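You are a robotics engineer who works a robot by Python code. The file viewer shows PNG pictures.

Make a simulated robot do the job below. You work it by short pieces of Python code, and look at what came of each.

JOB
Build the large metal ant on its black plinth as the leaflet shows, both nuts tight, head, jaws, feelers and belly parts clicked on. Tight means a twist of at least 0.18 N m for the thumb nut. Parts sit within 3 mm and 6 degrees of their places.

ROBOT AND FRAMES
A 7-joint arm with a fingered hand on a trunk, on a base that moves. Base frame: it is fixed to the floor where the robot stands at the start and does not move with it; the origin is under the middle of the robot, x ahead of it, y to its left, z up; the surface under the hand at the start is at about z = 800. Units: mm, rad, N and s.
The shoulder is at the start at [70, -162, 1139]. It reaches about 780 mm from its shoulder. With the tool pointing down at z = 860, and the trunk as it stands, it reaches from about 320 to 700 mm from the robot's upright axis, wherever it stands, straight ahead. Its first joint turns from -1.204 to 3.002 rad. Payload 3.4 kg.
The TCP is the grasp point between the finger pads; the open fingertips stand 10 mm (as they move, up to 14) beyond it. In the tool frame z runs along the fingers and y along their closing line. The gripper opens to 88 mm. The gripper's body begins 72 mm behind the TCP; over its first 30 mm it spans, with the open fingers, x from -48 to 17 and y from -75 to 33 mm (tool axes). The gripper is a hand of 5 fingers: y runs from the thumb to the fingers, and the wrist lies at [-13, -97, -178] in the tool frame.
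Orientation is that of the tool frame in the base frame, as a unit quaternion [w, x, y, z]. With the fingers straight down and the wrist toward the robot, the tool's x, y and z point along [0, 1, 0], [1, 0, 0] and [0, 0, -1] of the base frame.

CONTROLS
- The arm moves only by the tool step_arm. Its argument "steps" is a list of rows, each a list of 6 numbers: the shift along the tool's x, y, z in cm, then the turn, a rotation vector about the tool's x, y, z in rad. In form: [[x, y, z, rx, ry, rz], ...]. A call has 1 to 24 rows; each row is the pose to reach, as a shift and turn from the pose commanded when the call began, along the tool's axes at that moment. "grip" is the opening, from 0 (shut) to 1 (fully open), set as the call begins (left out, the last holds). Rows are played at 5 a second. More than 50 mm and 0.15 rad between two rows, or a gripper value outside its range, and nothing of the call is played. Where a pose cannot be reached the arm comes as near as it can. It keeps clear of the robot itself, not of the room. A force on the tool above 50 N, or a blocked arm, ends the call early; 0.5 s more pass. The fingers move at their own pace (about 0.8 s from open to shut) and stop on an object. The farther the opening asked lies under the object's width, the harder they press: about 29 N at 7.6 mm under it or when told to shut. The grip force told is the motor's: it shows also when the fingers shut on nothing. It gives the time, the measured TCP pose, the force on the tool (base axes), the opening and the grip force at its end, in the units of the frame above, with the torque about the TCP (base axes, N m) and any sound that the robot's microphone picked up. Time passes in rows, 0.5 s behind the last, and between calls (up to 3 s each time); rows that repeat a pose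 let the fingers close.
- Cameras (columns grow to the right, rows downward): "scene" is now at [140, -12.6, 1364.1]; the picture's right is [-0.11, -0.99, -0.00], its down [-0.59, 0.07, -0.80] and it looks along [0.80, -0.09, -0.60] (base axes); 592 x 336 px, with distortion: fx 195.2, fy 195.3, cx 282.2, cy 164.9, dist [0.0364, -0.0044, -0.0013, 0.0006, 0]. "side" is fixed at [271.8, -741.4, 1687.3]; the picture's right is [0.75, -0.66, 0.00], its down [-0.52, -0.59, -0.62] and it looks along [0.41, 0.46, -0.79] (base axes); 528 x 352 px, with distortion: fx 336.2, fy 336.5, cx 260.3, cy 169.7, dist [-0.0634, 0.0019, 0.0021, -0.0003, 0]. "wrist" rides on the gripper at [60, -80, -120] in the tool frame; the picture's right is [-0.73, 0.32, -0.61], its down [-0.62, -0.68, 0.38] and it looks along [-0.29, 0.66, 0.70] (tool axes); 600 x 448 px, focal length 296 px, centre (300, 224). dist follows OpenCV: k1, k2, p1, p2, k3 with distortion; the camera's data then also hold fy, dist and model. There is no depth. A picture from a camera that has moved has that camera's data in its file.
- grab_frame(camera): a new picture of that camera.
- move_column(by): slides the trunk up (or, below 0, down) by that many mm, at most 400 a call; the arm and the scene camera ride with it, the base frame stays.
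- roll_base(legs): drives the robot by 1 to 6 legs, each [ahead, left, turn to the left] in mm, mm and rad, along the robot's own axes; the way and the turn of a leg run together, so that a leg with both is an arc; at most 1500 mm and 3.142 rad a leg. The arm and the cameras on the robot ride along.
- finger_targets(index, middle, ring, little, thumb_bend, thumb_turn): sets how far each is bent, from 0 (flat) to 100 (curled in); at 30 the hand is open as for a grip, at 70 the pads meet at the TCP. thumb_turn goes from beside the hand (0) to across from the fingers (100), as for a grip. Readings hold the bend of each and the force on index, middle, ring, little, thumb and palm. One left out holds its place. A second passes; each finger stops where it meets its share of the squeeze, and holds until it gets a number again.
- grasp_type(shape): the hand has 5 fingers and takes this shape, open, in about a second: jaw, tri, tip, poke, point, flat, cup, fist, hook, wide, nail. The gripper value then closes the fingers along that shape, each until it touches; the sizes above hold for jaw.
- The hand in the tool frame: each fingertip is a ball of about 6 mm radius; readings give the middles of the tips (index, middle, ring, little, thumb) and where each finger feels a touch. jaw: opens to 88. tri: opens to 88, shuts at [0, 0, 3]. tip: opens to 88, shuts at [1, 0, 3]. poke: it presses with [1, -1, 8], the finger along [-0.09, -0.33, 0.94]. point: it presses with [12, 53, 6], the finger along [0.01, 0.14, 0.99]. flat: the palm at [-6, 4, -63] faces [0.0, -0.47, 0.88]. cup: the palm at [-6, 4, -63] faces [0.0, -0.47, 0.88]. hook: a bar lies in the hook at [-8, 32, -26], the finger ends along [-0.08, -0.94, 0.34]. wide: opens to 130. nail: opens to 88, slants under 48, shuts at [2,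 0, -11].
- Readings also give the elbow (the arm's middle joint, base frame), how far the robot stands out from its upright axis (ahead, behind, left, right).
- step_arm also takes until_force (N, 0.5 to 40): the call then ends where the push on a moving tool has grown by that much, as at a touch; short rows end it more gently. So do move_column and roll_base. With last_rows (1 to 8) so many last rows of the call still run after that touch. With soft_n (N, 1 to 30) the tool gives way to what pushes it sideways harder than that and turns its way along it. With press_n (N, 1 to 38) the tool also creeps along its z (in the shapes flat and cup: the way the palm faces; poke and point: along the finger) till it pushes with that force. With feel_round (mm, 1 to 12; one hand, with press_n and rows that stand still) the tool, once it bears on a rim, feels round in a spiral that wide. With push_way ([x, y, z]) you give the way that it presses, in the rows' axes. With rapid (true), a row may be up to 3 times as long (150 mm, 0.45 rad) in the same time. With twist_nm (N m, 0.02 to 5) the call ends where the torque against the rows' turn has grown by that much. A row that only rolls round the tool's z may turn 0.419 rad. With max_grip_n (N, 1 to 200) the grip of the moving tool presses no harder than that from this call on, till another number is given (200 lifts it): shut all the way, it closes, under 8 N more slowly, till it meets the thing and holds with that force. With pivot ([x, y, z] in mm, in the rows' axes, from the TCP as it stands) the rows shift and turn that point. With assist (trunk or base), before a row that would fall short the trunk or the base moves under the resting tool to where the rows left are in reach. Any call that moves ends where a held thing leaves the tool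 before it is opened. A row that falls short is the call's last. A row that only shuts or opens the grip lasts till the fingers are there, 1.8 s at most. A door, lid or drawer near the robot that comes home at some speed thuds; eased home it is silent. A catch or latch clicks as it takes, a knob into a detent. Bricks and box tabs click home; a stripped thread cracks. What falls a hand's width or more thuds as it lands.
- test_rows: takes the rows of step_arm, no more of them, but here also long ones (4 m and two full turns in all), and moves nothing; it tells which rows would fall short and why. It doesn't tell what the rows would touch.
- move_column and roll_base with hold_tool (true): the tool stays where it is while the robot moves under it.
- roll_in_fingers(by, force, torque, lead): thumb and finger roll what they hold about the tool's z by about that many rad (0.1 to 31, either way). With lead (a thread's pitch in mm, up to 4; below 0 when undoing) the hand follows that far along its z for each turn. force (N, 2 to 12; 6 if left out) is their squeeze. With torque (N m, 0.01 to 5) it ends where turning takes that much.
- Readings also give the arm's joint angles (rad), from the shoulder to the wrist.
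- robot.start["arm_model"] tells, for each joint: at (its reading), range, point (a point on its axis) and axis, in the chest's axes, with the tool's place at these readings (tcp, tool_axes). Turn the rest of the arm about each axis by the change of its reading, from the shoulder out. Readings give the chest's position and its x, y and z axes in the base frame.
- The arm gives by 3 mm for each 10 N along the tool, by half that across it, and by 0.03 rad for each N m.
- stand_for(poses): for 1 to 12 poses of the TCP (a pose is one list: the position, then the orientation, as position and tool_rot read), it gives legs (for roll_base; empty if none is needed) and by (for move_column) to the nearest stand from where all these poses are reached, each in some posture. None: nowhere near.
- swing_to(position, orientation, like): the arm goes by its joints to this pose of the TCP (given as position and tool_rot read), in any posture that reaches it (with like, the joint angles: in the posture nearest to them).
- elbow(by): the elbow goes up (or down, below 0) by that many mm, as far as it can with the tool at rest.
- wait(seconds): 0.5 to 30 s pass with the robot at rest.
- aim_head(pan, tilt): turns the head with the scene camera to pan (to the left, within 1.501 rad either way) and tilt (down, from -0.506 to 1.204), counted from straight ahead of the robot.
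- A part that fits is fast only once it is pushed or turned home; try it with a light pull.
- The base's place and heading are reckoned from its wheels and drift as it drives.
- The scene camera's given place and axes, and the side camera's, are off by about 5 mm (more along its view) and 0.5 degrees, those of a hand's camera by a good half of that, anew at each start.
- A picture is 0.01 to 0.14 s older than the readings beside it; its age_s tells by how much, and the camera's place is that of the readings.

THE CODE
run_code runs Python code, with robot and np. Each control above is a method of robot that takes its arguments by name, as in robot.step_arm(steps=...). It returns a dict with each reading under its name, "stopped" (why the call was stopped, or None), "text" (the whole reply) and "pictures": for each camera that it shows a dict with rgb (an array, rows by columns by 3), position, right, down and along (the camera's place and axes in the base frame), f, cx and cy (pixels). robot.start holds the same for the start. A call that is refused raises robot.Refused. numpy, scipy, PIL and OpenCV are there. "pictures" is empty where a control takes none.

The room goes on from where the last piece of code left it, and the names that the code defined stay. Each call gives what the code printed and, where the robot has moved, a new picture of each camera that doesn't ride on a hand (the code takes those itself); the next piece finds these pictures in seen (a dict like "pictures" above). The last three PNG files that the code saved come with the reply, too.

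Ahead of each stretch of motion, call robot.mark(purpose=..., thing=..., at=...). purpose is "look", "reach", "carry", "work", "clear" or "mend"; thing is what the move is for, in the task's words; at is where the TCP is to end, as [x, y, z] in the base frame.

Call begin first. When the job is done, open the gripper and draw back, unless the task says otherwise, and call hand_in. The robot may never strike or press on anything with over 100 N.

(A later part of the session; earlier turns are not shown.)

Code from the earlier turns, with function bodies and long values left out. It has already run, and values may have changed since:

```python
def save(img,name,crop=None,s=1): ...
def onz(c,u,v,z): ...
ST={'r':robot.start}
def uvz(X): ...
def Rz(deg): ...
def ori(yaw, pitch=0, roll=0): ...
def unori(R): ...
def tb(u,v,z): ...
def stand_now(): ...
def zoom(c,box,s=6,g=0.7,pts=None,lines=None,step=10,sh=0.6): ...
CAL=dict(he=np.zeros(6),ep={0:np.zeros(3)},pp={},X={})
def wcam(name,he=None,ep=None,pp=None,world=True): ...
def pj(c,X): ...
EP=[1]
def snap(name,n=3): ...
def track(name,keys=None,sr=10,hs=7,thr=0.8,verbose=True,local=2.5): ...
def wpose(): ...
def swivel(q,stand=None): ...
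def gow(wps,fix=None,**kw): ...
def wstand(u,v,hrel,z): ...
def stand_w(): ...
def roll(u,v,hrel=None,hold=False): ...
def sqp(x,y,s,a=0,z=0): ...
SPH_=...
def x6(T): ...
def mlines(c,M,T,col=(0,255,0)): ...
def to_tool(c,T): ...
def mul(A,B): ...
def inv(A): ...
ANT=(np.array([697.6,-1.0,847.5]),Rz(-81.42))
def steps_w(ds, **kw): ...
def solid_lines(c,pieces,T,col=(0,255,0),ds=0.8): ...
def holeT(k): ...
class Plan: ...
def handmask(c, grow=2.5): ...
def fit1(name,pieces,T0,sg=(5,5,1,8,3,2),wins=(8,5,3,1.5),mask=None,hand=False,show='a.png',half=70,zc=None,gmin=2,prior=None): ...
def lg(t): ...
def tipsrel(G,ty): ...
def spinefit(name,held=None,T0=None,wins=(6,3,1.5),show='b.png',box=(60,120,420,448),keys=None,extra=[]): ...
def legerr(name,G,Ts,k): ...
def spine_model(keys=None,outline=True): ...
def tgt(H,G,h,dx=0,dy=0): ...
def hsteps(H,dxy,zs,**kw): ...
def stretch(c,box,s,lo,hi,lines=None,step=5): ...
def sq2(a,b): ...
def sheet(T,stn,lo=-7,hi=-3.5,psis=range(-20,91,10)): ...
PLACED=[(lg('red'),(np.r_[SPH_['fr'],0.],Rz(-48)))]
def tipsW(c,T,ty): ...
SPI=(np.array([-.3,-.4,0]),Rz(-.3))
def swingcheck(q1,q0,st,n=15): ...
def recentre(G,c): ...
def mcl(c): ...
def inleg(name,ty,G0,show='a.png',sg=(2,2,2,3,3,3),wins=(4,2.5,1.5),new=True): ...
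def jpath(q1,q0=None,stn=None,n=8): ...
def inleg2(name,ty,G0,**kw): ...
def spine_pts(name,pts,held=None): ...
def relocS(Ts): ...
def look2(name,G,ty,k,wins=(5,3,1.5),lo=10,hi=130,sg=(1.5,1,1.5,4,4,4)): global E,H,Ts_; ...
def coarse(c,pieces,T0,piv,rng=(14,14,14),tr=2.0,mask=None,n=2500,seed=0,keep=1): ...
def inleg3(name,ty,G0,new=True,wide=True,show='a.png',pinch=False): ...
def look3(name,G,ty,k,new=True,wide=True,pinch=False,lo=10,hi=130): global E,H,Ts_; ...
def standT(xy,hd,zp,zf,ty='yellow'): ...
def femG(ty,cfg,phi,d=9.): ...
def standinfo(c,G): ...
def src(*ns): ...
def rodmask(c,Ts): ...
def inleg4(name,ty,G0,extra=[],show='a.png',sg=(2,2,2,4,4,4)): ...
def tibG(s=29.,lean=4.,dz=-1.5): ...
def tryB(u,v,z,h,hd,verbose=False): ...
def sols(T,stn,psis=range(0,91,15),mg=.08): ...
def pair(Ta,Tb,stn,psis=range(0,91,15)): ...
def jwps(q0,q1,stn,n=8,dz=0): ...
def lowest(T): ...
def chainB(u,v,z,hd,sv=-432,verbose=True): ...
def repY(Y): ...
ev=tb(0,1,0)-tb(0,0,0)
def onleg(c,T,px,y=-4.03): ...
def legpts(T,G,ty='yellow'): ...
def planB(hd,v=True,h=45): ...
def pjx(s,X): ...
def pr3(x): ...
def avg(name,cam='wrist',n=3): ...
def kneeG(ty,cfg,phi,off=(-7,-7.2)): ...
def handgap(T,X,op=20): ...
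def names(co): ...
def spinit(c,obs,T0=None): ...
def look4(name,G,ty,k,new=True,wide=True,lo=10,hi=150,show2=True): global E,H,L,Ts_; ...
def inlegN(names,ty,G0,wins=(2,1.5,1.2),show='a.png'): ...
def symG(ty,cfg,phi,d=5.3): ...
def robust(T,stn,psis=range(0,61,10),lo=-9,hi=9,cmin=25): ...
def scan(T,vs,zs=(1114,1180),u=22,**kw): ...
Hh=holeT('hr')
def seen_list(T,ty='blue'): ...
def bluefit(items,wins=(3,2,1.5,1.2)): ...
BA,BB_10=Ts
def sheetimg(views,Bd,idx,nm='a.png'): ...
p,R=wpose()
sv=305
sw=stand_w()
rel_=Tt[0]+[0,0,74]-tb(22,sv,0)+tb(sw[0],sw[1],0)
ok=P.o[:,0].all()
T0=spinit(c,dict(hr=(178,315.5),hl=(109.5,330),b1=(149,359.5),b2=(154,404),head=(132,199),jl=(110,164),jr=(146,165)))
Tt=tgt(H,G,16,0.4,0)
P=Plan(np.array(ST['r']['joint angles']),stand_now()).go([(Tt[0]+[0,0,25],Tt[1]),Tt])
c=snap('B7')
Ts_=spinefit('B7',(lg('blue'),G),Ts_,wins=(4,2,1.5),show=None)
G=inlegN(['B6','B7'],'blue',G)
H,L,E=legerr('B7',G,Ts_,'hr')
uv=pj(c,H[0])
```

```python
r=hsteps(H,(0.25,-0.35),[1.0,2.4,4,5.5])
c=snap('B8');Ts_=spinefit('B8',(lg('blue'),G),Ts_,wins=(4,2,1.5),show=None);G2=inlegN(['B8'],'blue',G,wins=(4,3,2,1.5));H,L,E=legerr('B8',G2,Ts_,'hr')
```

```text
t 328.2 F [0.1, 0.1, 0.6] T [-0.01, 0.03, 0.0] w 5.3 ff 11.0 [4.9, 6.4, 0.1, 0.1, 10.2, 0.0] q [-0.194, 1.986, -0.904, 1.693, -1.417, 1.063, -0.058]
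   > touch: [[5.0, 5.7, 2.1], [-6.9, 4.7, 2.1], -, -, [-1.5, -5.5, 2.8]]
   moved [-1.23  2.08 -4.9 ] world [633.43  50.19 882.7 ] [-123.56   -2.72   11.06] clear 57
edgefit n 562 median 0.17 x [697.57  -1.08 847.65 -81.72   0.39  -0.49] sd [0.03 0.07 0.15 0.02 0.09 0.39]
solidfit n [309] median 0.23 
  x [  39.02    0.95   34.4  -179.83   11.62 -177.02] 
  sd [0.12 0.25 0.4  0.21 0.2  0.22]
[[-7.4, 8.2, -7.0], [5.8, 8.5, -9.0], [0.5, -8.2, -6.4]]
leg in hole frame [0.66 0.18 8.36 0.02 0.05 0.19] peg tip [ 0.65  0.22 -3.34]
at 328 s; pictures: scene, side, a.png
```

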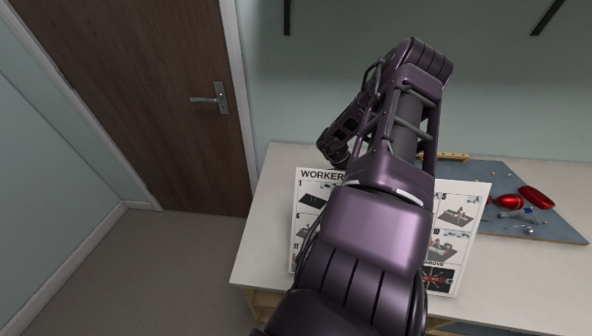

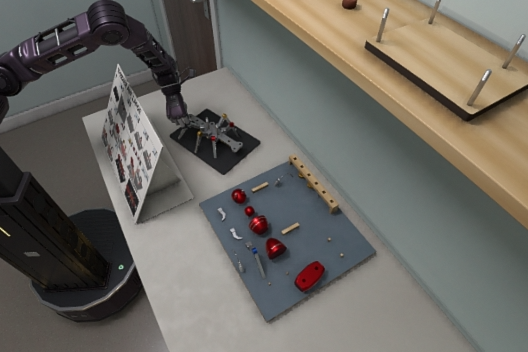

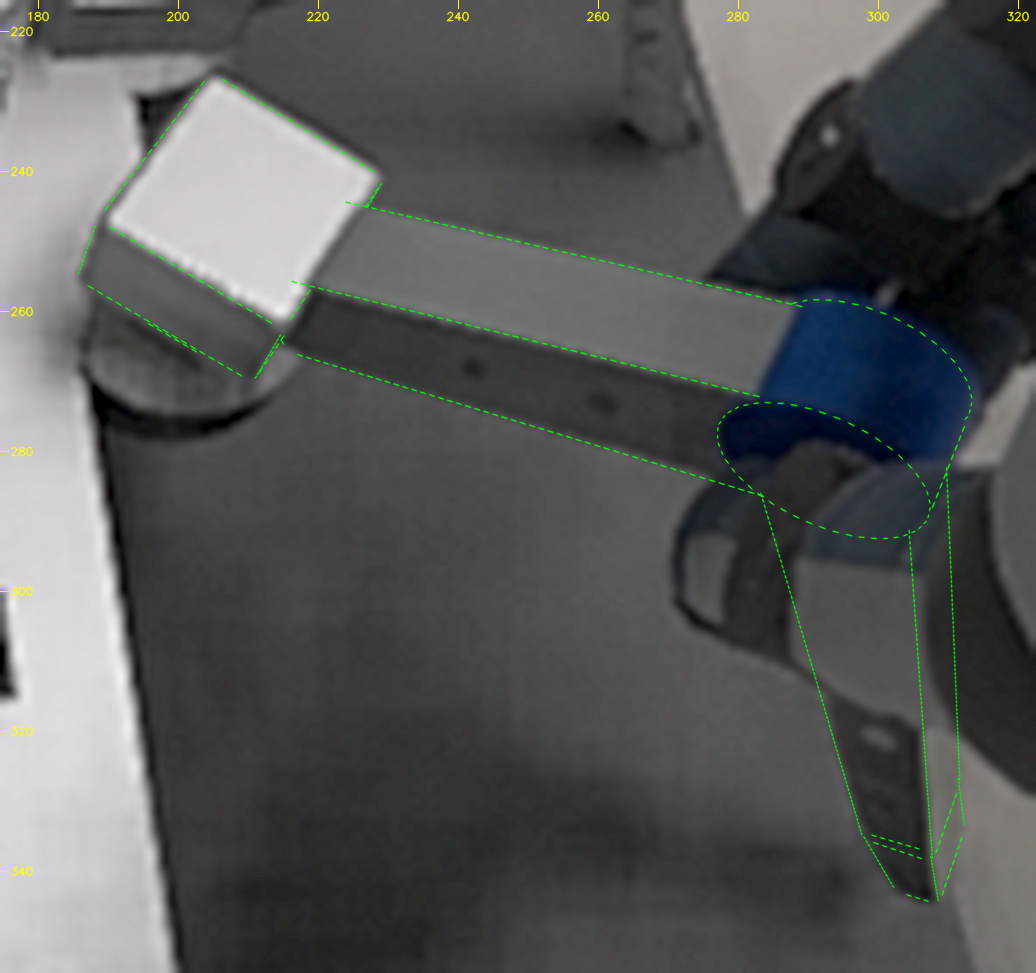

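```python
r=hsteps(H,(-0.3,0),[2.5,5,7.2,9.0],until_force=5)
c=snap('B9');Ts_=spinefit('B9',(lg('blue'),G),Ts_,wins=(4,2,1.5),show=None);G2=inlegN(['B9'],'blue',G,wins=(4,3,2,1.5));H,L,E=legerr('B9',G2,Ts_,'hr')
```

```text
t 329.4 F [0.5, 0.2, -0.5] T [-0.03, -0.02, -0.04] w 5.3 ff 10.8 [4.9, 6.2, 0.0, 0.0, 10.1, 0.0] q [-0.206, 1.96, -0.897, 1.681, -1.436, 1.058, -0.047]
   > touch: [[5.7, 4.3, 1.4], [-6.1, 4.7, 2.3], -, -, [-0.5, -5.1, 2.0]]
   moved [ -0.28  -1.5  -10.9 ] world [633.16  48.69 871.8 ] [-123.57   -2.68   10.95] clear 53
edgefit n 527 median 0.16 x [697.69  -1.39 845.72 -81.69   0.38  -0.44] sd [0.03 0.06 0.14 0.02 0.08 0.37]
solidfit n [290] median 0.22 
  x [  39.16    0.74   34.32 -180.19   11.22 -177.19] 
  sd [0.13 0.25 0.42 0.24 0.22 0.23]
[[-7.4, 8.1, -6.9], [5.8, 8.4, -8.7], [0.4, -8.3, -6.2]]
leg in hole frame [ 0.16  1.18 -0.56  0.33  0.32  0.16] peg tip [  0.1    1.22 -12.26]
at 329 s; pictures: scene, side, a.png
```

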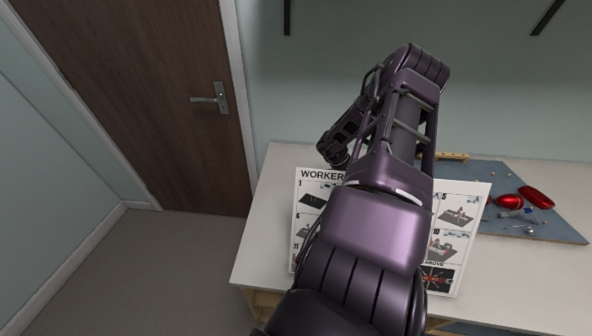

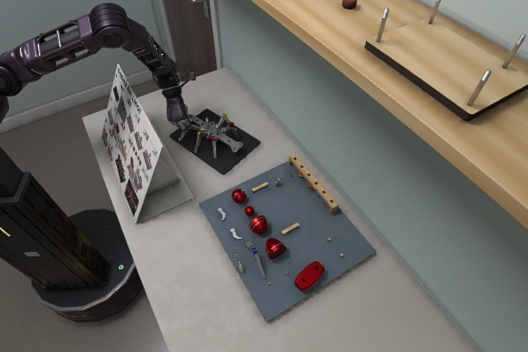

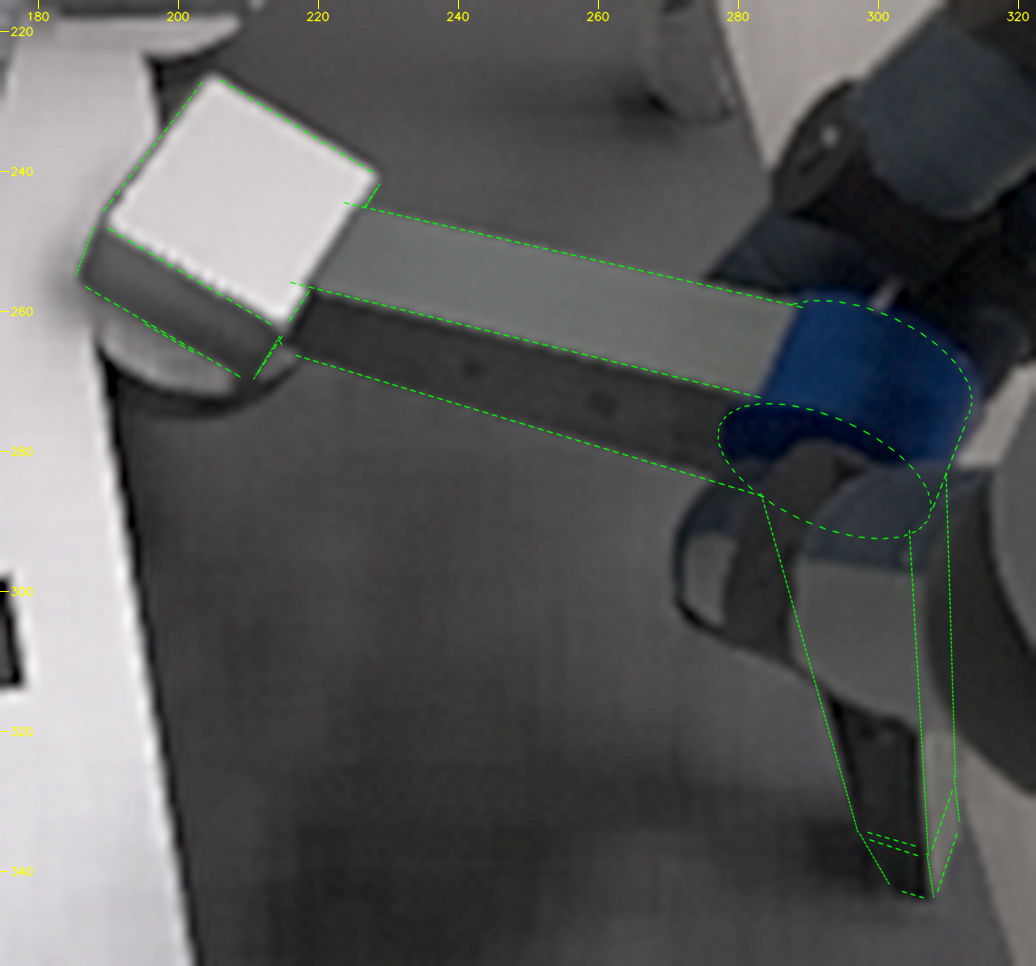

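```python
p,R=wpose();robot.mark(purpose='clear',thing='blue-knee leg',at=[float(a) for a in p+[0,0,70]])
up_=-R[:,2]*0.5+np.array([0,0,0.5]);d=np.array([0,0,-0.7])
r=steps_w([d,d,up_*10,up_*28,up_*52,up_*72],grip=0.38)
PLACED.append((lg('blue'),(np.r_[SPH_['hr'],0.],Rz(-132))))
c=snap('B10');Ts_=spinefit('B10',None,Ts_,wins=(4,2,1.5),show=None)
Lf=fit1('B10',lg('blue'),mul(Ts_,PLACED[-1][1]),sg=(1,1,2,2,3,3),wins=(3,2,1.5),mask=handmask(c)+rodmask(c,Ts_))
print(x6(mul(inv(mul(Ts_,PLACED[-1][1])),Lf)))
c=wcam('B1');B0=(BB_10[0]-ev*10,BB_10[1]);B0=coarse(c,lg('blue'),B0,B0[0],rng=(1,1,1),tr=[5,5,.5],mask=handmask(c));BB=fit1('B1',lg('blue'),B0,sg=(3,3,.5,1,.3,.3),wins=(3,2,1.5),show='b.png');print(uvz(BB[0]))
q0=np.array(ST['r']['joint angles'])
for phi in (-14,-20):
  GB=symG('blue','L',phi,5.6);Tg=mul(BB,GB);Tpre=(Tg[0]-Tg[1][:,2]*40,Tg[1]);Hh=holeT('hl');Tt=tgt(Hh,inv(GB),14);print(phi,uvz(Tg[0]),unori(Tg[1]),uvz(Tt[0]),unori(Tt[1]))
  for v in (-260,-340):
    print('--',v);P=Plan(q0,stand_now()).stand(v).go([Tpre]).go([Tg])
    rel_=Tt[0]+[0,0,74]-tb(22,280,0)+tb(22,v,0);Rm=ori(-120)
    P.go([(Tg[0]+[0,0,80],Tg[1]),((Tg[0]+rel_)/2+[0,0,45],Rm),(rel_,Tt[1])]).stand(280).go([Tt])
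```

```text
t 332.1 F [0.1, 0.3, 0.2] T [0.01, -0.01, 0.01] w 32.7 ff 0.1 [0.1, 0.0, 0.0, 0.0, 0.1, 0.0] q [-0.093, 2.166, -0.976, 1.794, -1.309, 1.082, -0.14]
   moved [-5.45  3.41 71.3 ] world [627.7  52.1 943.1] [-123.56   -2.72   11.06] clear 67
edgefit n 576 median 0.21 x [698.1   -1.16 846.22 -81.7    0.6   -1.2 ] sd [0.04 0.08 0.25 0.03 0.15 0.74]
solidfit n [436] median 0.23 
  x [672.31  24.92 845.2  147.85   1.21   0.57] 
  sd [0.17 0.17 0.62 0.19 0.28 0.19]
[-0.45  0.24 -1.78  1.53  2.51  0.24]
coarse [-1.4  1.2  0.5 -1.  -2.9 -0.1] 2.21 from 1.86
solidfit n [303] median 0.23 
  x [ 517.41 -412.82  826.3  -106.84  -15.35   -1.11] 
  sd [0.33 0.27 0.41 0.24 0.15 0.25]
[ 585.06 -309.57  826.3 ]
-14 [ 581.76 -345.33  864.9 ] [162.87   1.07   1.35] [717.89 203.4  889.22] [-39.72  -0.   -14.  ]
-- -260
stand    ok clr  63 mg 0.33 |q6| 1.08 [-0.09  2.17 -0.98  1.79 -1.31  1.08 -0.14] psi 23 clr 221 [ 603. -390.  947.] [-123.   -3.   11.]
go       ok clr 221 mg 0.03 |q6| 1.09 [-0.62  2.   -0.8   1.21 -0.12  1.38  0.06] psi 5 clr 260 [ 583. -344.  905.] [163.   1.   1.]
go       ok clr 252 mg 0.03 |q6| 1.35 [-0.76  1.9  -0.62  1.14 -0.19  1.35  0.1 ] psi 9 clr 252 [ 582. -345.  865.] [163.   1.   1.]
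go       FAIL clr 199 mg 0.02 |q6| 0.37 [-0.73  2.39 -0.89  1.52 -1.04  0.37 -1.7 ] psi -11 clr 219 [ 718. -337.  963.] [-40.   0. -14.]
stand    ok clr 122 mg 0.17 |q6| 0.37 [-0.73  2.39 -0.89  1.52 -1.04  0.37 -1.7 ] psi -11 clr 125 [718. 203. 963.] [-40.   0. -14.]
go       ok clr  84 mg 0.11 |q6| 0.24 [-1.04  2.35 -0.77  1.44 -1.06  0.24 -1.53] psi -21 clr 84 [718. 203. 889.] [-40.  -0. -14.]
-- -340
stand    ok clr  62 mg 0.33 |q6| 1.08 [-0.09  2.17 -0.98  1.79 -1.31  1.08 -0.14] psi 23 clr 294 [ 603. -470.  947.] [-123.   -3.   11.]
go       ok clr 273 mg 0.06 |q6| 1.09 [-0.83  2.12 -0.56  1.24 -0.02  1.36  0.17] psi 6 clr 273 [ 583. -344.  905.] [163.   1.   1.]
go       ok clr 274 mg 0.06 |q6| 1.31 [-1.01  2.06 -0.41  1.18 -0.02  1.31  0.16] psi 5 clr 279 [ 582. -345.  865.] [163.   1.   1.]
go       FAIL clr 241 mg 0.02 |q6| 0.37 [-0.73  2.4  -0.89  1.52 -1.03  0.37 -1.7 ] psi -12 clr 283 [ 718. -417.  963.] [-40.   0. -14.]
stand    ok clr 122 mg 0.17 |q6| 0.37 [-0.73  2.4  -0.89  1.52 -1.03  0.37 -1.7 ] psi -12 clr 125 [718. 203. 963.] [-40.   0. -14.]
go       ok clr  84 mg 0.11 |q6| 0.24 [-1.04  2.35 -0.77  1.44 -1.05  0.24 -1.54] psi -21 clr 84 [718. 203. 889.] [-40.  -0. -14.]
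-20 [ 581.72 -345.64  864.9 ] [162.87   1.07  -4.65] [718.03 203.66 889.13] [-39.72  -0.   -20.  ]
-- -260
stand    ok clr  63 mg 0.33 |q6| 1.08 [-0.09  2.17 -0.98  1.79 -1.31  1.08 -0.14] psi 23 clr 221 [ 603. -390.  947.] [-123.   -3.   11.]
go       ok clr 221 mg 0.02 |q6| 1.09 [-0.58  1.99 -0.89  1.2  -0.03  1.39 -0.07] psi 3 clr 264 [ 582. -349.  905.] [163.   1.  -5.]
go       ok clr 258 mg 0.03 |q6| 1.35 [-0.69  1.88 -0.71  1.14 -0.11  1.35 -0.02] psi 8 clr 258 [ 582. -346.  865.] [163.   1.  -5.]
go       FAIL clr 194 mg 0.02 |q6| 0.48 [-0.79  2.4  -0.84  1.46 -0.99  0.48 -1.78] psi -12 clr 208 [ 718. -336.  963.] [-40.   0. -20.]
stand    ok clr 123 mg 0.17 |q6| 0.48 [-0.79  2.4  -0.84  1.46 -0.99  0.48 -1.78] psi -12 clr 126 [718. 204. 963.] [-40.   0. -20.]
go       ok clr  86 mg 0.10 |q6| 0.39 [-1.05  2.33 -0.69  1.38 -1.07  0.4  -1.61] psi -17 clr 86 [718. 204. 889.] [-40.   0. -20.]
-- -340
stand    ok clr  62 mg 0.33 |q6| 1.08 [-0.09  2.17 -0.98  1.79 -1.31  1.08 -0.14] psi 23 clr 294 [ 603. -470.  947.] [-123.   -3.   11.]
go       ok clr 282 mg 0.07 |q6| 1.09 [-0.7   2.05 -0.62  1.26 -0.05  1.34  0.11] psi 11 clr 282 [ 582. -349.  905.] [163.   1.  -5.]
go       ok clr 282 mg 0.07 |q6| 1.30 [-0.89  1.98 -0.43  1.19 -0.07  1.3   0.12] psi 12 clr 287 [ 582. -346.  865.] [163.   1.  -5.]
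go       FAIL clr 239 mg 0.02 |q6| 0.49 [-0.79  2.4  -0.84  1.46 -1.    0.49 -1.78] psi -12 clr 271 [ 718. -416.  963.] [-40.   0. -20.]
stand    ok clr 123 mg 0.17 |q6| 0.49 [-0.79  2.4  -0.84  1.46 -1.    0.49 -1.78] psi -12 clr 126 [718. 204. 963.] [-40.   0. -20.]
go       ok clr  86 mg 0.10 |q6| 0.40 [-1.05  2.33 -0.69  1.38 -1.07  0.4  -1.61] psi -17 clr 86 [718. 204. 889.] [-40.   0. -20.]
at 332 s; pictures: scene, side, a.png, b.png
```

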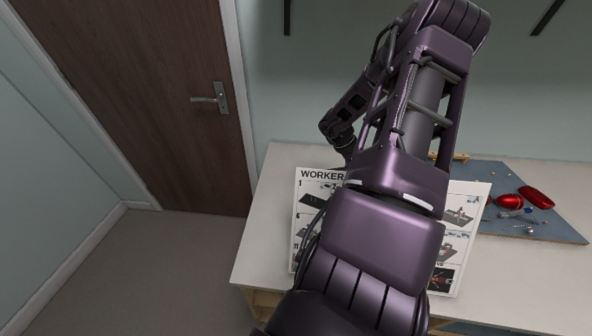

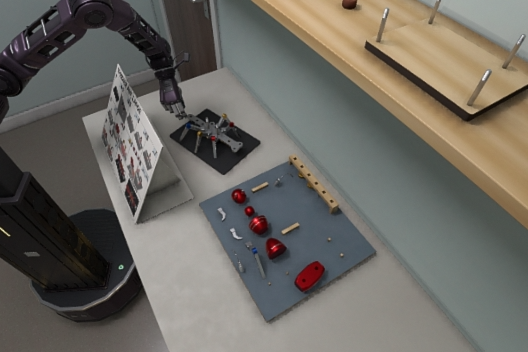

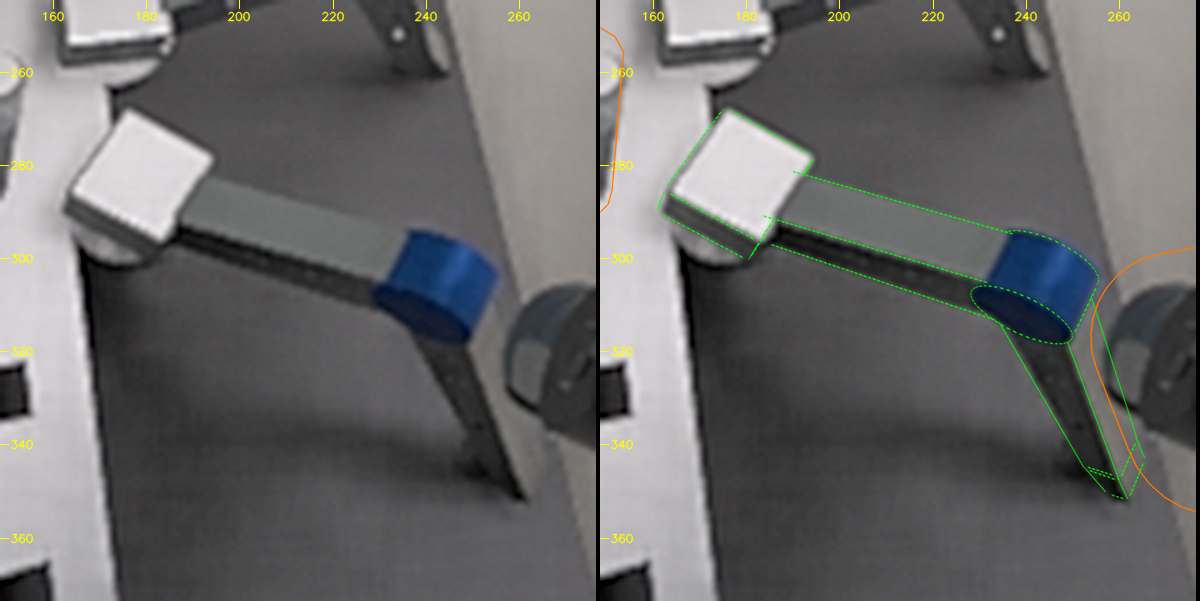

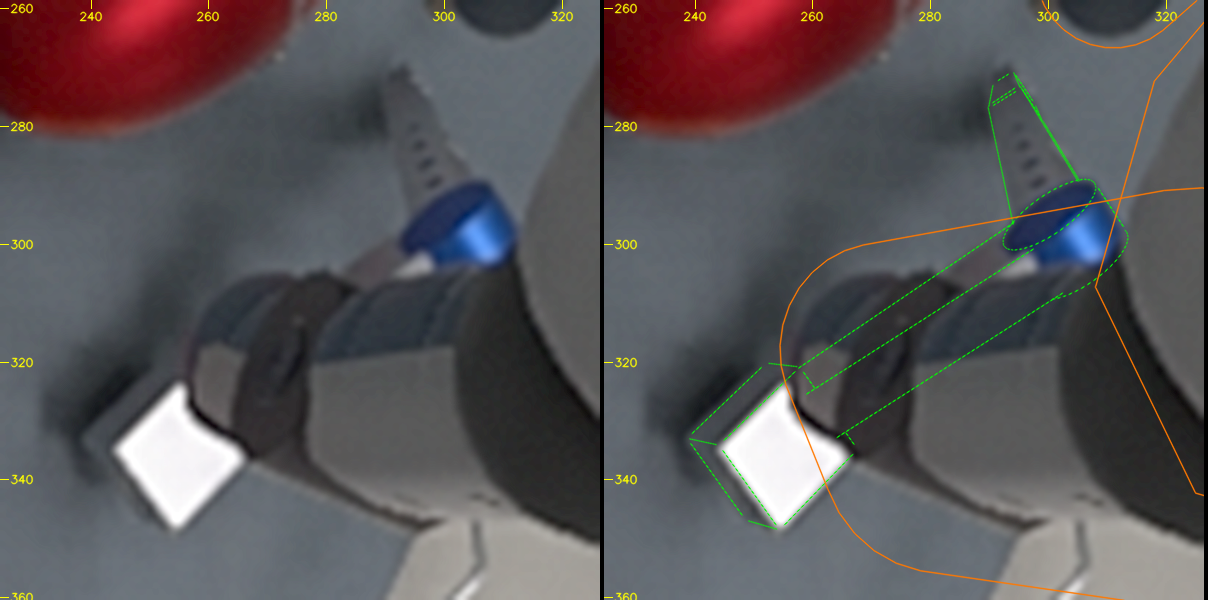

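```python
def simB(phi,v,z,pit,sv=280,z2=None,verbose=True):
    GB=symG('blue','L',phi,5.6);Tg=mul(BB,GB);y_,p_,r_=unori(Tg[1]);Tg=(Tg[0],ori(y_,p_+pit,r_));Tpre=(Tg[0]+[0,0,40],Tg[1]);Tt=tgt(Hh,inv(GB),14)
    P=Plan(q0,stand_now());P.stn=wstand(22,v,64,z);ms=[]
    rel_=Tt[0]+[0,0,74]-tb(22,sv,0)+tb(22,v,0)
    for wps in ([Tpre],[Tg],[(Tg[0]+[0,0,25],Tg[1]),(Tg[0]+[0,0,80],ori(-170,-10,0)),((Tg[0]+rel_)/2+[0,0,45],ori(-110)),(rel_,Tt[1])]):
        P.go(wps,quiet=not verbose);ms.append(round(float(P.o[:,2].min()*P.o[:,0].all()),2))
    P.stn=wstand(22,sv,64,z);P.go([Tt],quiet=not verbose);ms.append(round(float(P.o[:,2].min()*P.o[:,0].all()),2));print(phi,v,z,pit,ms,P.q,round(swivel(P.q)),round(P.o[:,1].min()));return P
for a in ((-16,-360,1180,-5),(-16,-360,1230,0),(-16,-360,1230,-5),(-16,-420,1200,-5),(-16,-320,1200,-8)): simB(*a,verbose=False)
```

```text
-16 -360 1180 -5 [0.1, 0.14, 0.1, 0.43] [-0.58  1.99 -0.54  1.42 -1.74  0.8  -1.39] 22 85
-16 -360 1230 0 [0.1, 0.0, 0.02, 0.18] [-0.97  2.01 -0.35  1.33 -1.69  0.66 -1.29] 12 93
-16 -360 1230 -5 [0.1, 0.0, 0.04, 0.26] [-0.89  1.91 -0.29  1.33 -1.8   0.77 -1.32] 21 90
-16 -420 1200 -5 [0.1, 0.04, 0.05, 0.44] [-0.71  1.97 -0.46  1.39 -1.75  0.76 -1.35] 20 88
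-16 -320 1200 -8 [0.1, 0.18, 0.1, 0.49] [-0.62  1.91 -0.45  1.39 -1.82  0.85 -1.38] 27 85
at 332 s; pictures: none, as the robot has not moved
```

```python
P=simB(-16,-330,1180,-6)
GB=symG('blue','L',-16,5.6);Tg=mul(BB,GB);y_,p_,r_=unori(Tg[1]);Tg=(Tg[0],ori(y_,p_-6,r_))
robot.mark(purpose='reach',thing='second blue-knee leg',at=[float(a) for a in Tg[0]])
r=roll(20,-345)
c=snap('B11');f_=track('B11',sr=14);print(f_.keys())
save(zoom(c,(0,0,600,448),1.8,step=50,lines=solid_lines(c,lg('blue'),BB)),'a.png')
```

```text
go       ok clr 273 mg 0.10 |q6| 1.09 [-0.27  1.91 -0.67  1.38 -0.51  1.27  0.48] psi 34 clr 273 [ 582. -345.  905.] [163.  -5.  -1.]
go       ok clr 274 mg 0.14 |q6| 1.25 [-0.37  1.79 -0.54  1.33 -0.61  1.25  0.51] psi 38 clr 281 [ 582. -345.  865.] [163.  -5.  -1.]
go       ok clr 245 mg 0.10 |q6| 0.83 [-0.33  2.13 -0.72  1.5  -1.6   0.83 -1.54] psi 23 clr 284 [ 718. -407.  963.] [-40.   0. -16.]
go       ok clr  84 mg 0.44 |q6| 0.82 [-0.55  1.97 -0.54  1.42 -1.76  0.82 -1.4 ] psi 25 clr 84 [718. 203. 889.] [-40.  -0. -16.]
-16 -330 1180 -6 [0.1, 0.14, 0.1, 0.44] [-0.55  1.97 -0.54  1.42 -1.76  0.82 -1.4 ] 25 84
t 335.8 F [0.2, 0.2, -0.4] T [0.0, 0.01, 0.01] w 32.7 ff 0.1 [0.0, 0.0, 0.0, 0.1, 0.0, 0.0] q [-0.094, 2.166, -0.976, 1.794, -1.311, 1.08, -0.138]
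stand uv [  16.75 -340.71 1179.8 ] hrel 63.35482137252265 elbow [356.5, -516.7, 1328.4]
   world [ 511.35 -558.3   944.6 ] [ 606.11 -453.65  944.6 ] [-123.09   -2.67   11.07] stand [  21.16 -331.24   64.25 1179.8 ]
track B11 only {}
dict_keys([])
at 336 s; pictures: scene, side, a.png
```

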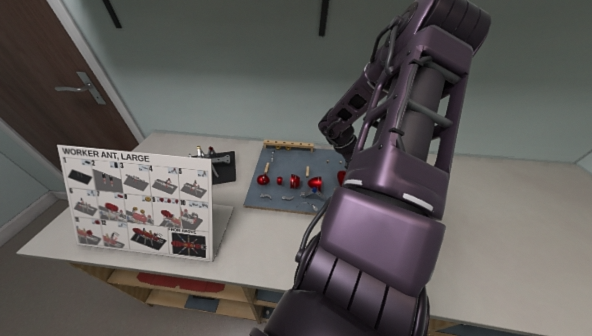

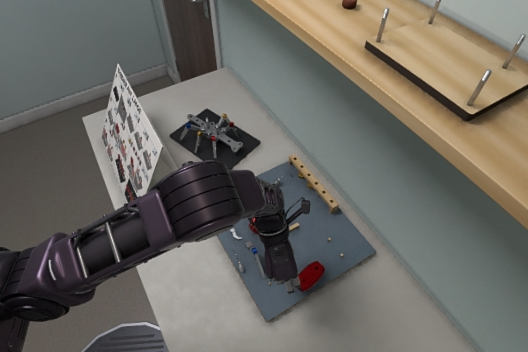

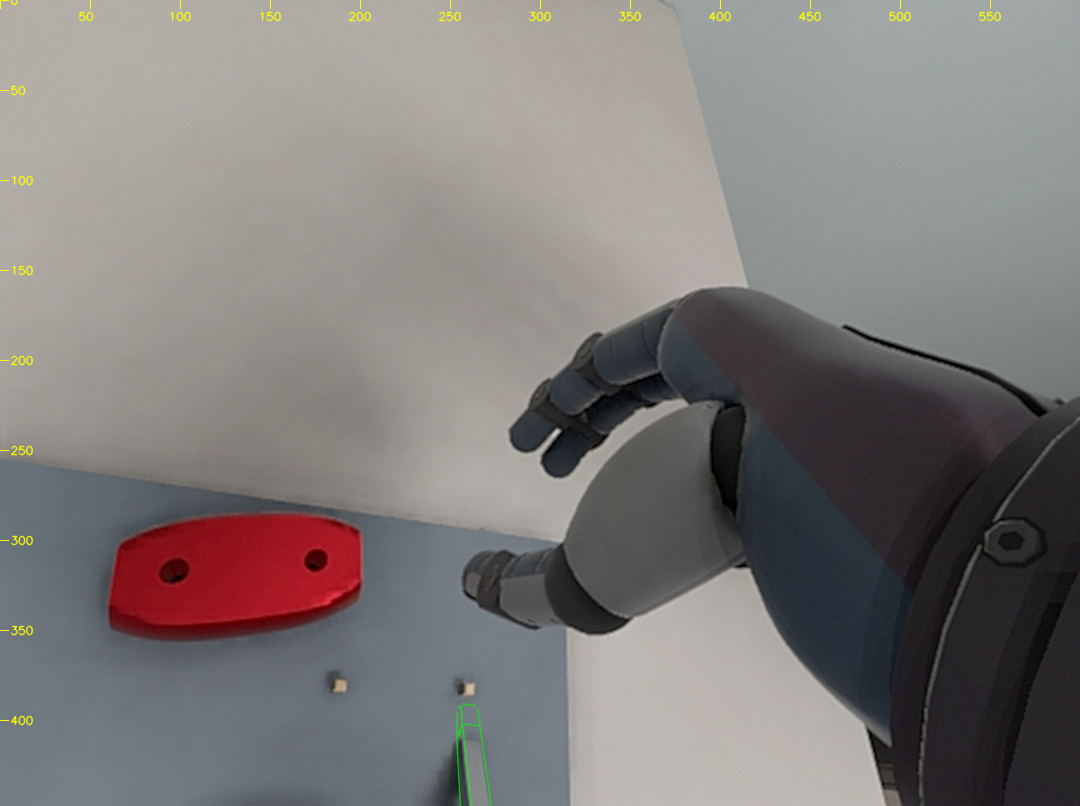

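```python
ft=BB[0]+BB[1]@[89.1+1.5,0,-35.7+1.5];o_=onz(c,262.5,411,ft[2]);print(uvz(ft),uvz(o_))
CAL['ep'][EP[0]][:2]+=(ft-o_)[:2];c=wcam('B11');print(uvz(onz(c,262.5,411,ft[2])),stand_w())
P=Plan(np.array(ST['r']['joint angles']),stand_now()).go([(Tg[0]+[0,0,42],Tg[1])])
r=gow([(Tg[0]+[0,0,42],Tg[1])],v=35,w=0.13)
c=snap('B12');f_=track('B12');Lb=fit1('B12',lg('blue'),BB,sg=(4,4,1,2,1,1),wins=(6,4,3,2,1.5),mask=handmask(c,1),gmin=1.5);print(Lb[0]-BB[0])
save(zoom(c,(0,0,600,448),1.8,step=50),'b.png')
```

```text
[ 574.09 -405.37  817.31] [ 571.07 -392.06  817.31]
[ 574.09 -405.37  817.31] [  24.18 -344.55   64.25 1179.8 ]
go       ok clr 260 mg 0.10 |q6| 1.09 [-0.29  1.92 -0.62  1.4  -0.51  1.27  0.51] psi 35 clr 260 [ 582. -345.  907.] [163.  -5.  -1.]
t 338.5 F [0.0, -0.1, 0.3] T [-0.02, 0.03, 0.01] w 32.7 ff 0.0 [0.1, 0.1, 0.1, 0.0, 0.1, 0.0] q [-0.325, 1.974, -0.668, 1.428, -0.431, 1.225, 0.449]
   world [ 507.71 -448.68  906.2 ] [162.95  -5.03  -0.88] err [ 0.2  -1.25 -0.71] psi 30 clear 263
track B12 2 of 3 ep [2.76 6.75] 0.66 rms 0.5 ['j1a', 'j1t']
solidfit n [345] median 0.17 
  x [ 518.11 -413.62  826.8  -105.96  -15.59   -0.57] 
  sd [0.33 0.25 0.71 0.26 0.32 0.24]
[ 0.7  -0.81  0.5 ]
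at 339 s; pictures: scene, side, a.png, b.png
```

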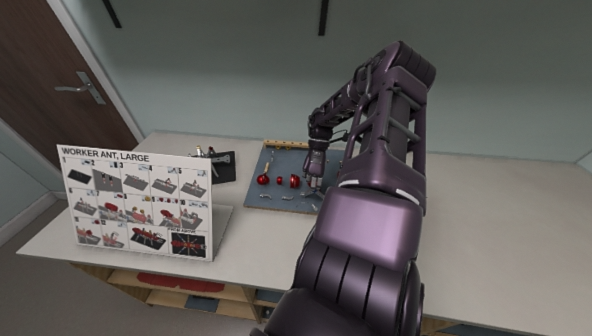

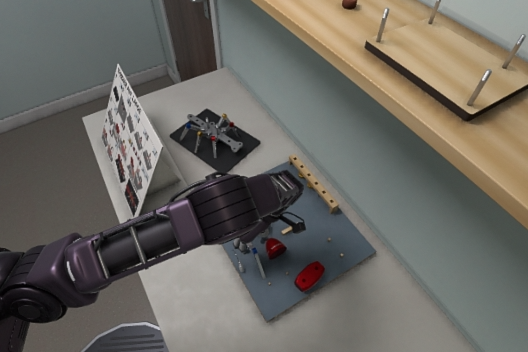

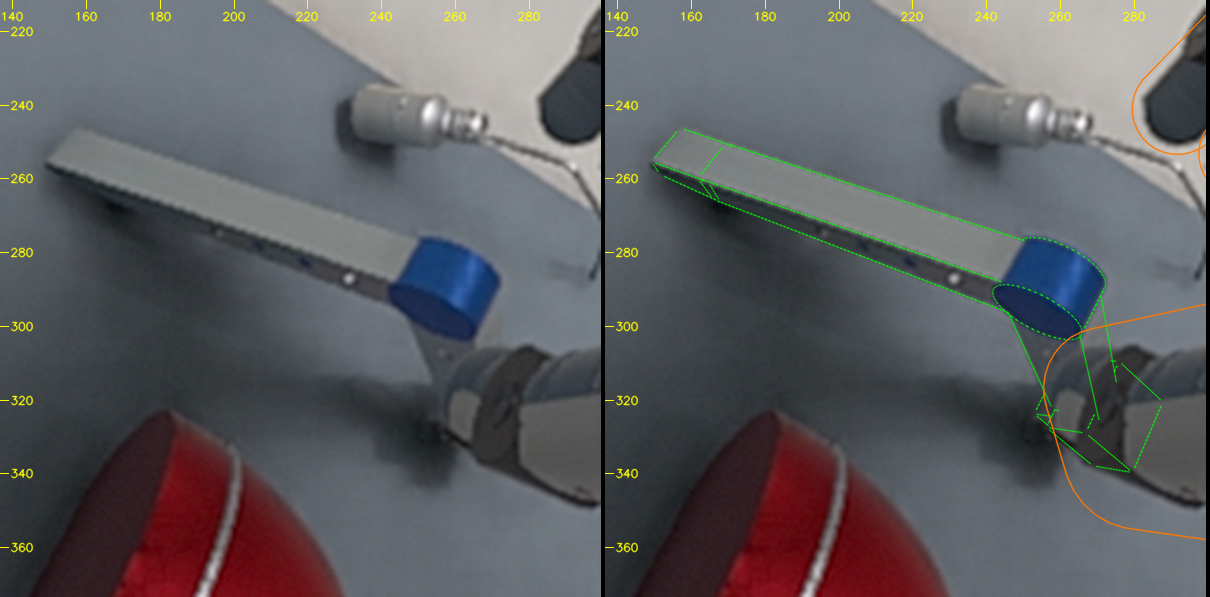

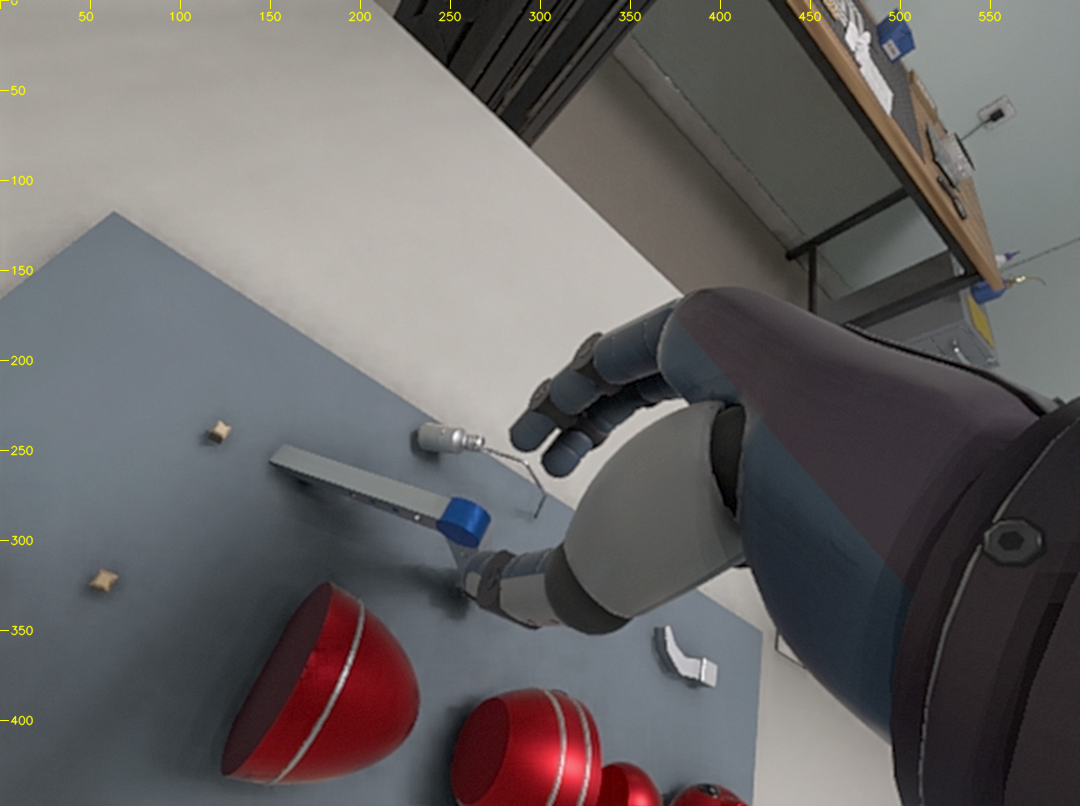

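```python
BB=(Lb[0]+[0,0,-0.6],Lb[1]);Tg=mul(BB,GB);y_,p_,r_=unori(Tg[1]);Tg=(Tg[0],ori(y_,-4.5,r_))
r=gow([Tg],v=15,grip=0.27)
c=snap('B13');La=fit1('B13',lg('blue'),BB,sg=(3,3,1.5,2,.5,.5),wins=(4,3,2,1.5),mask=handmask(c,1),gmin=1.5);print(tipsrel(to_tool(c,La),'blue'))
```

```text
t 339.9 F [-0.2, 0.5, 0.8] T [0.0, -0.02, 0.01] w 22.5 ff 0.1 [0.0, 0.1, 0.0, 0.0, 0.0, 0.0] q [-0.476, 1.852, -0.492, 1.353, -0.534, 1.22, 0.487]
   world [ 509.13 -449.46  864.4 ] [163.56  -4.58  -0.04] err [ 0.58 -1.31 -0.56] psi 34 clear 272
solidfit n [286] median 0.15 
  x [ 518.37 -413.88  826.27 -105.97  -15.6    -0.72] 
  sd [0.5  0.26 0.73 0.39 0.34 0.33]
[[5.6, -15.9, -8.9], [-7.9, -16.0, -6.4], [-0.3, 19.0, -4.3]]
at 340 s; pictures: scene, side, a.png
```

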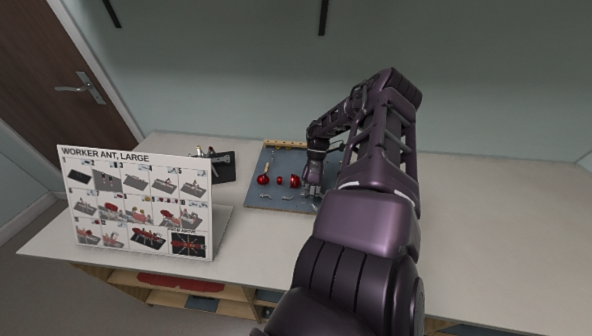

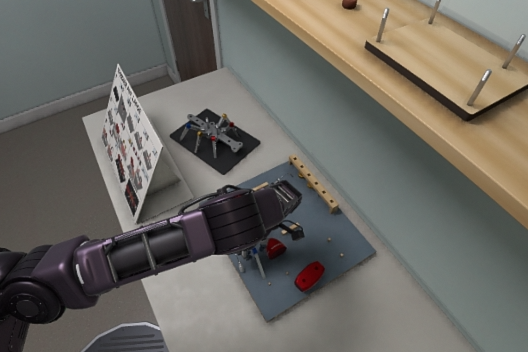

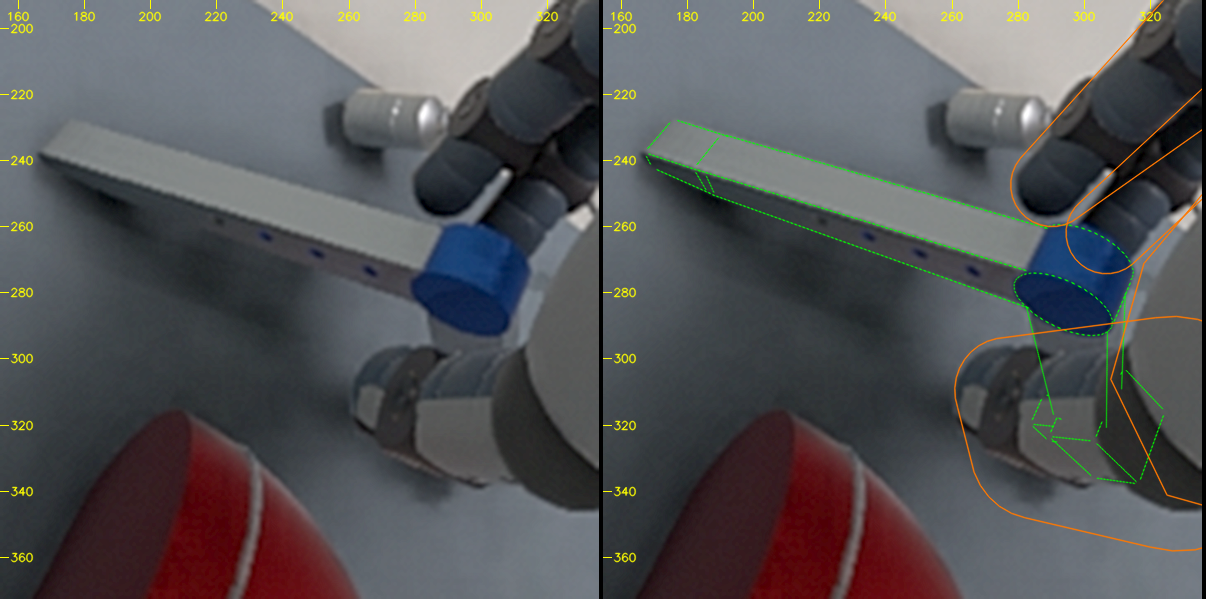

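```python
d=La[1]@np.array([0.0,-1.3,0.7])
r=steps_w([d]*5,grip=0,max_grip_n=11);print(r['fingertips'])
c=snap('B14');G=recentre(to_tool(c,La),c);G=inleg3('B14','blue',G,new=False)
```

```text
t 341.4 F [-0.7, 0.1, 0.1] T [0.01, 0.01, -0.01] w 3.1 ff 10.9 [5.1, 6.6, 0.1, 0.0, 11.2, 0.0] q [-0.471, 1.855, -0.497, 1.36, -0.531, 1.215, 0.487]
   > mean force: [-0.32, -0.02, 0.13]
   > touch: [[5.9, 5.3, 2.6], [-7.0, 4.4, 3.3], -, -, [0.3, -5.3, 2.3]]
   moved [-1.2   0.18  0.9 ] world [ 507.92 -449.28  865.3 ] [163.56  -4.58  -0.04] clear 270
[[7.4, 9.1, 3.0], [-6.4, 8.4, 4.2], [-20.6, -5.7, -48.9], [-30.3, -7.0, -54.5], [0.6, -9.1, 2.7]]
coarse [ 0.6  0.  -6.   0.8  0.   0.9] 2.22 from 1.37
solidfit n [317] median 0.18 
  x [-36.    -1.7   39.22   4.23  16.27 176.9 ] 
  sd [0.15 0.17 0.29 0.15 0.25 0.22]
[[6.9, -8.8, -8.3], [-6.7, -9.2, -5.6], [-0.8, 8.7, -4.7]]
at 341 s; pictures: scene, side, a.png
```

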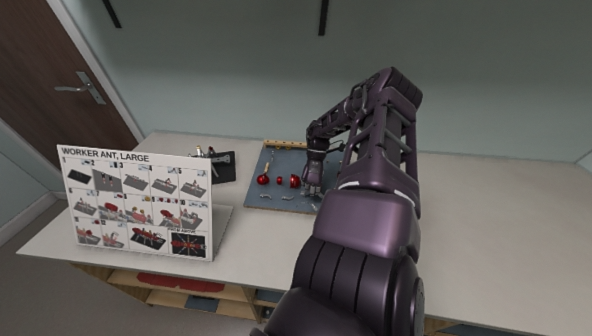

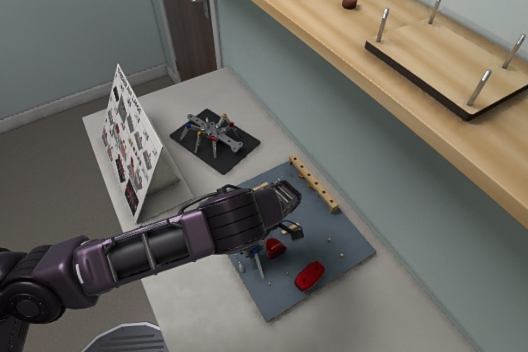

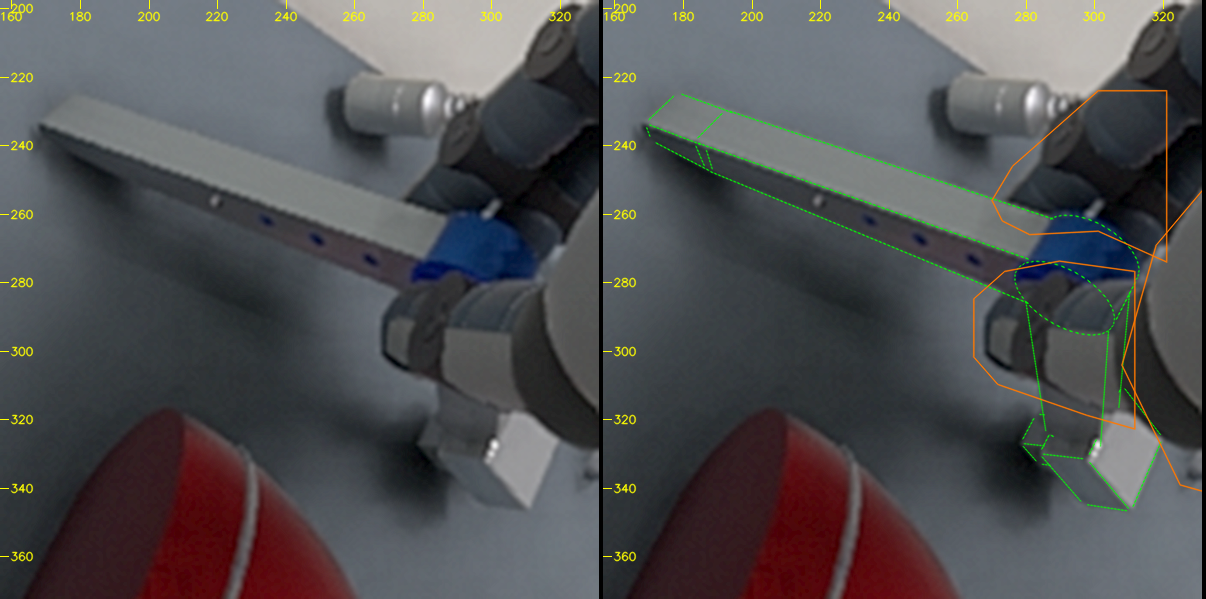

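```python
Tt=tgt(Hh,G,14,0,0);p,R=wpose();sv=290;sw=stand_w()
rel_=Tt[0]+[0,0,74]-tb(22,sv,0)+tb(sw[0],sw[1],0);print(uvz(rel_),unori(Tt[1]))
W=[(p+[0,0,22],R,14),(p+[0,0,80],ori(-172,-10,0)),((p+rel_)/2+[0,0,45],ori(-110)),(rel_,Tt[1])]
P=Plan(np.array(ST['r']['joint angles']),stand_now()).go(W);ok=P.o[:,0].all();P.stand(sv,u=22).go([Tt])
if ok and P.o[:,0].all() and P.o[:,1].min()>30:
    robot.mark(purpose='carry',thing='second blue-knee leg',at=[float(a) for a in Tt[0]])
    r=gow(W,v=35,w=0.13)
    r=roll(22,sv)
    c=snap('B15');G=inleg3('B15','blue',G,new=False);save(zoom(c,(0,0,600,448),1.8,step=50,lines=mlines(c,spine_model(None),mul(ANT,SPI))),'b.png')
```

```text
[ 720.78 -430.7   963.07] [-35.65  -4.28 -16.  ]
go       ok clr 244 mg 0.10 |q6| 0.80 [-0.22  2.1  -0.8   1.46 -1.52  0.8  -1.74] psi 25 clr 306 [ 721. -431.  963.] [-36.  -4. -16.]
stand    ok clr 125 mg 0.46 |q6| 0.80 [-0.22  2.1  -0.8   1.46 -1.52  0.8  -1.74] psi 25 clr 127 [719. 204. 963.] [-36.  -4. -16.]
go       ok clr  85 mg 0.47 |q6| 0.77 [-0.4   1.94 -0.66  1.39 -1.7   0.77 -1.6 ] psi 27 clr 85 [719. 204. 889.] [-36.  -4. -16.]
t 347.4 F [0.6, -0.3, 0.1] T [0.01, 0.0, 0.02] w 1.4 ff 11.4 [4.3, 7.4, 0.0, 0.1, 11.3, 0.0] q [-0.265, 2.149, -0.838, 1.489, -1.482, 0.726, -1.73]
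   > touch: [[6.6, 4.1, 3.5], [-5.7, 2.6, 4.2], -, -, [0.5, -7.1, 2.4]]
   world [ 629.12 -557.    962.4 ] [-35.38  -4.32 -15.87] err [ 0.85  0.03 -0.67] psi 20 clear 307
t 350.8 F [0.2, 0.7, -0.3] T [-0.01, -0.02, 0.04] w 0.7 ff 10.9 [3.7, 7.7, 0.0, 0.0, 11.2, 0.1] q [-0.265, 2.145, -0.838, 1.484, -1.482, 0.726, -1.731]
   > touch: [[7.6, 4.5, 3.7], [-5.9, 2.4, 3.7], -, -, [0.3, -5.3, 3.2]]
stand uv [  14.36  284.31 1179.2 ] hrel 64.09966650619273 elbow [488.1, 122.7, 1318.1]
   world [735.44  68.45 962.3 ] [709.95 203.8  962.3 ] [-34.98  -4.38 -15.86] stand [  12.01  280.36   65.   1179.2 ]
coarse [ -2.2   5.7 -11.5  -0.3  -2.4   0.1] 2.32 from 1.82
solidfit n [253] median 0.42 
  x [-39.02 -11.62  37.18  15.48  11.51 177.09] 
  sd [0.22 0.19 0.34 0.2  0.32 0.28]
[[11.1, -6.5, -8.4], [-3.7, -10.1, -5.0], [-0.6, 8.0, -4.1]]
at 351 s; pictures: scene, side, a.png, b.png
```

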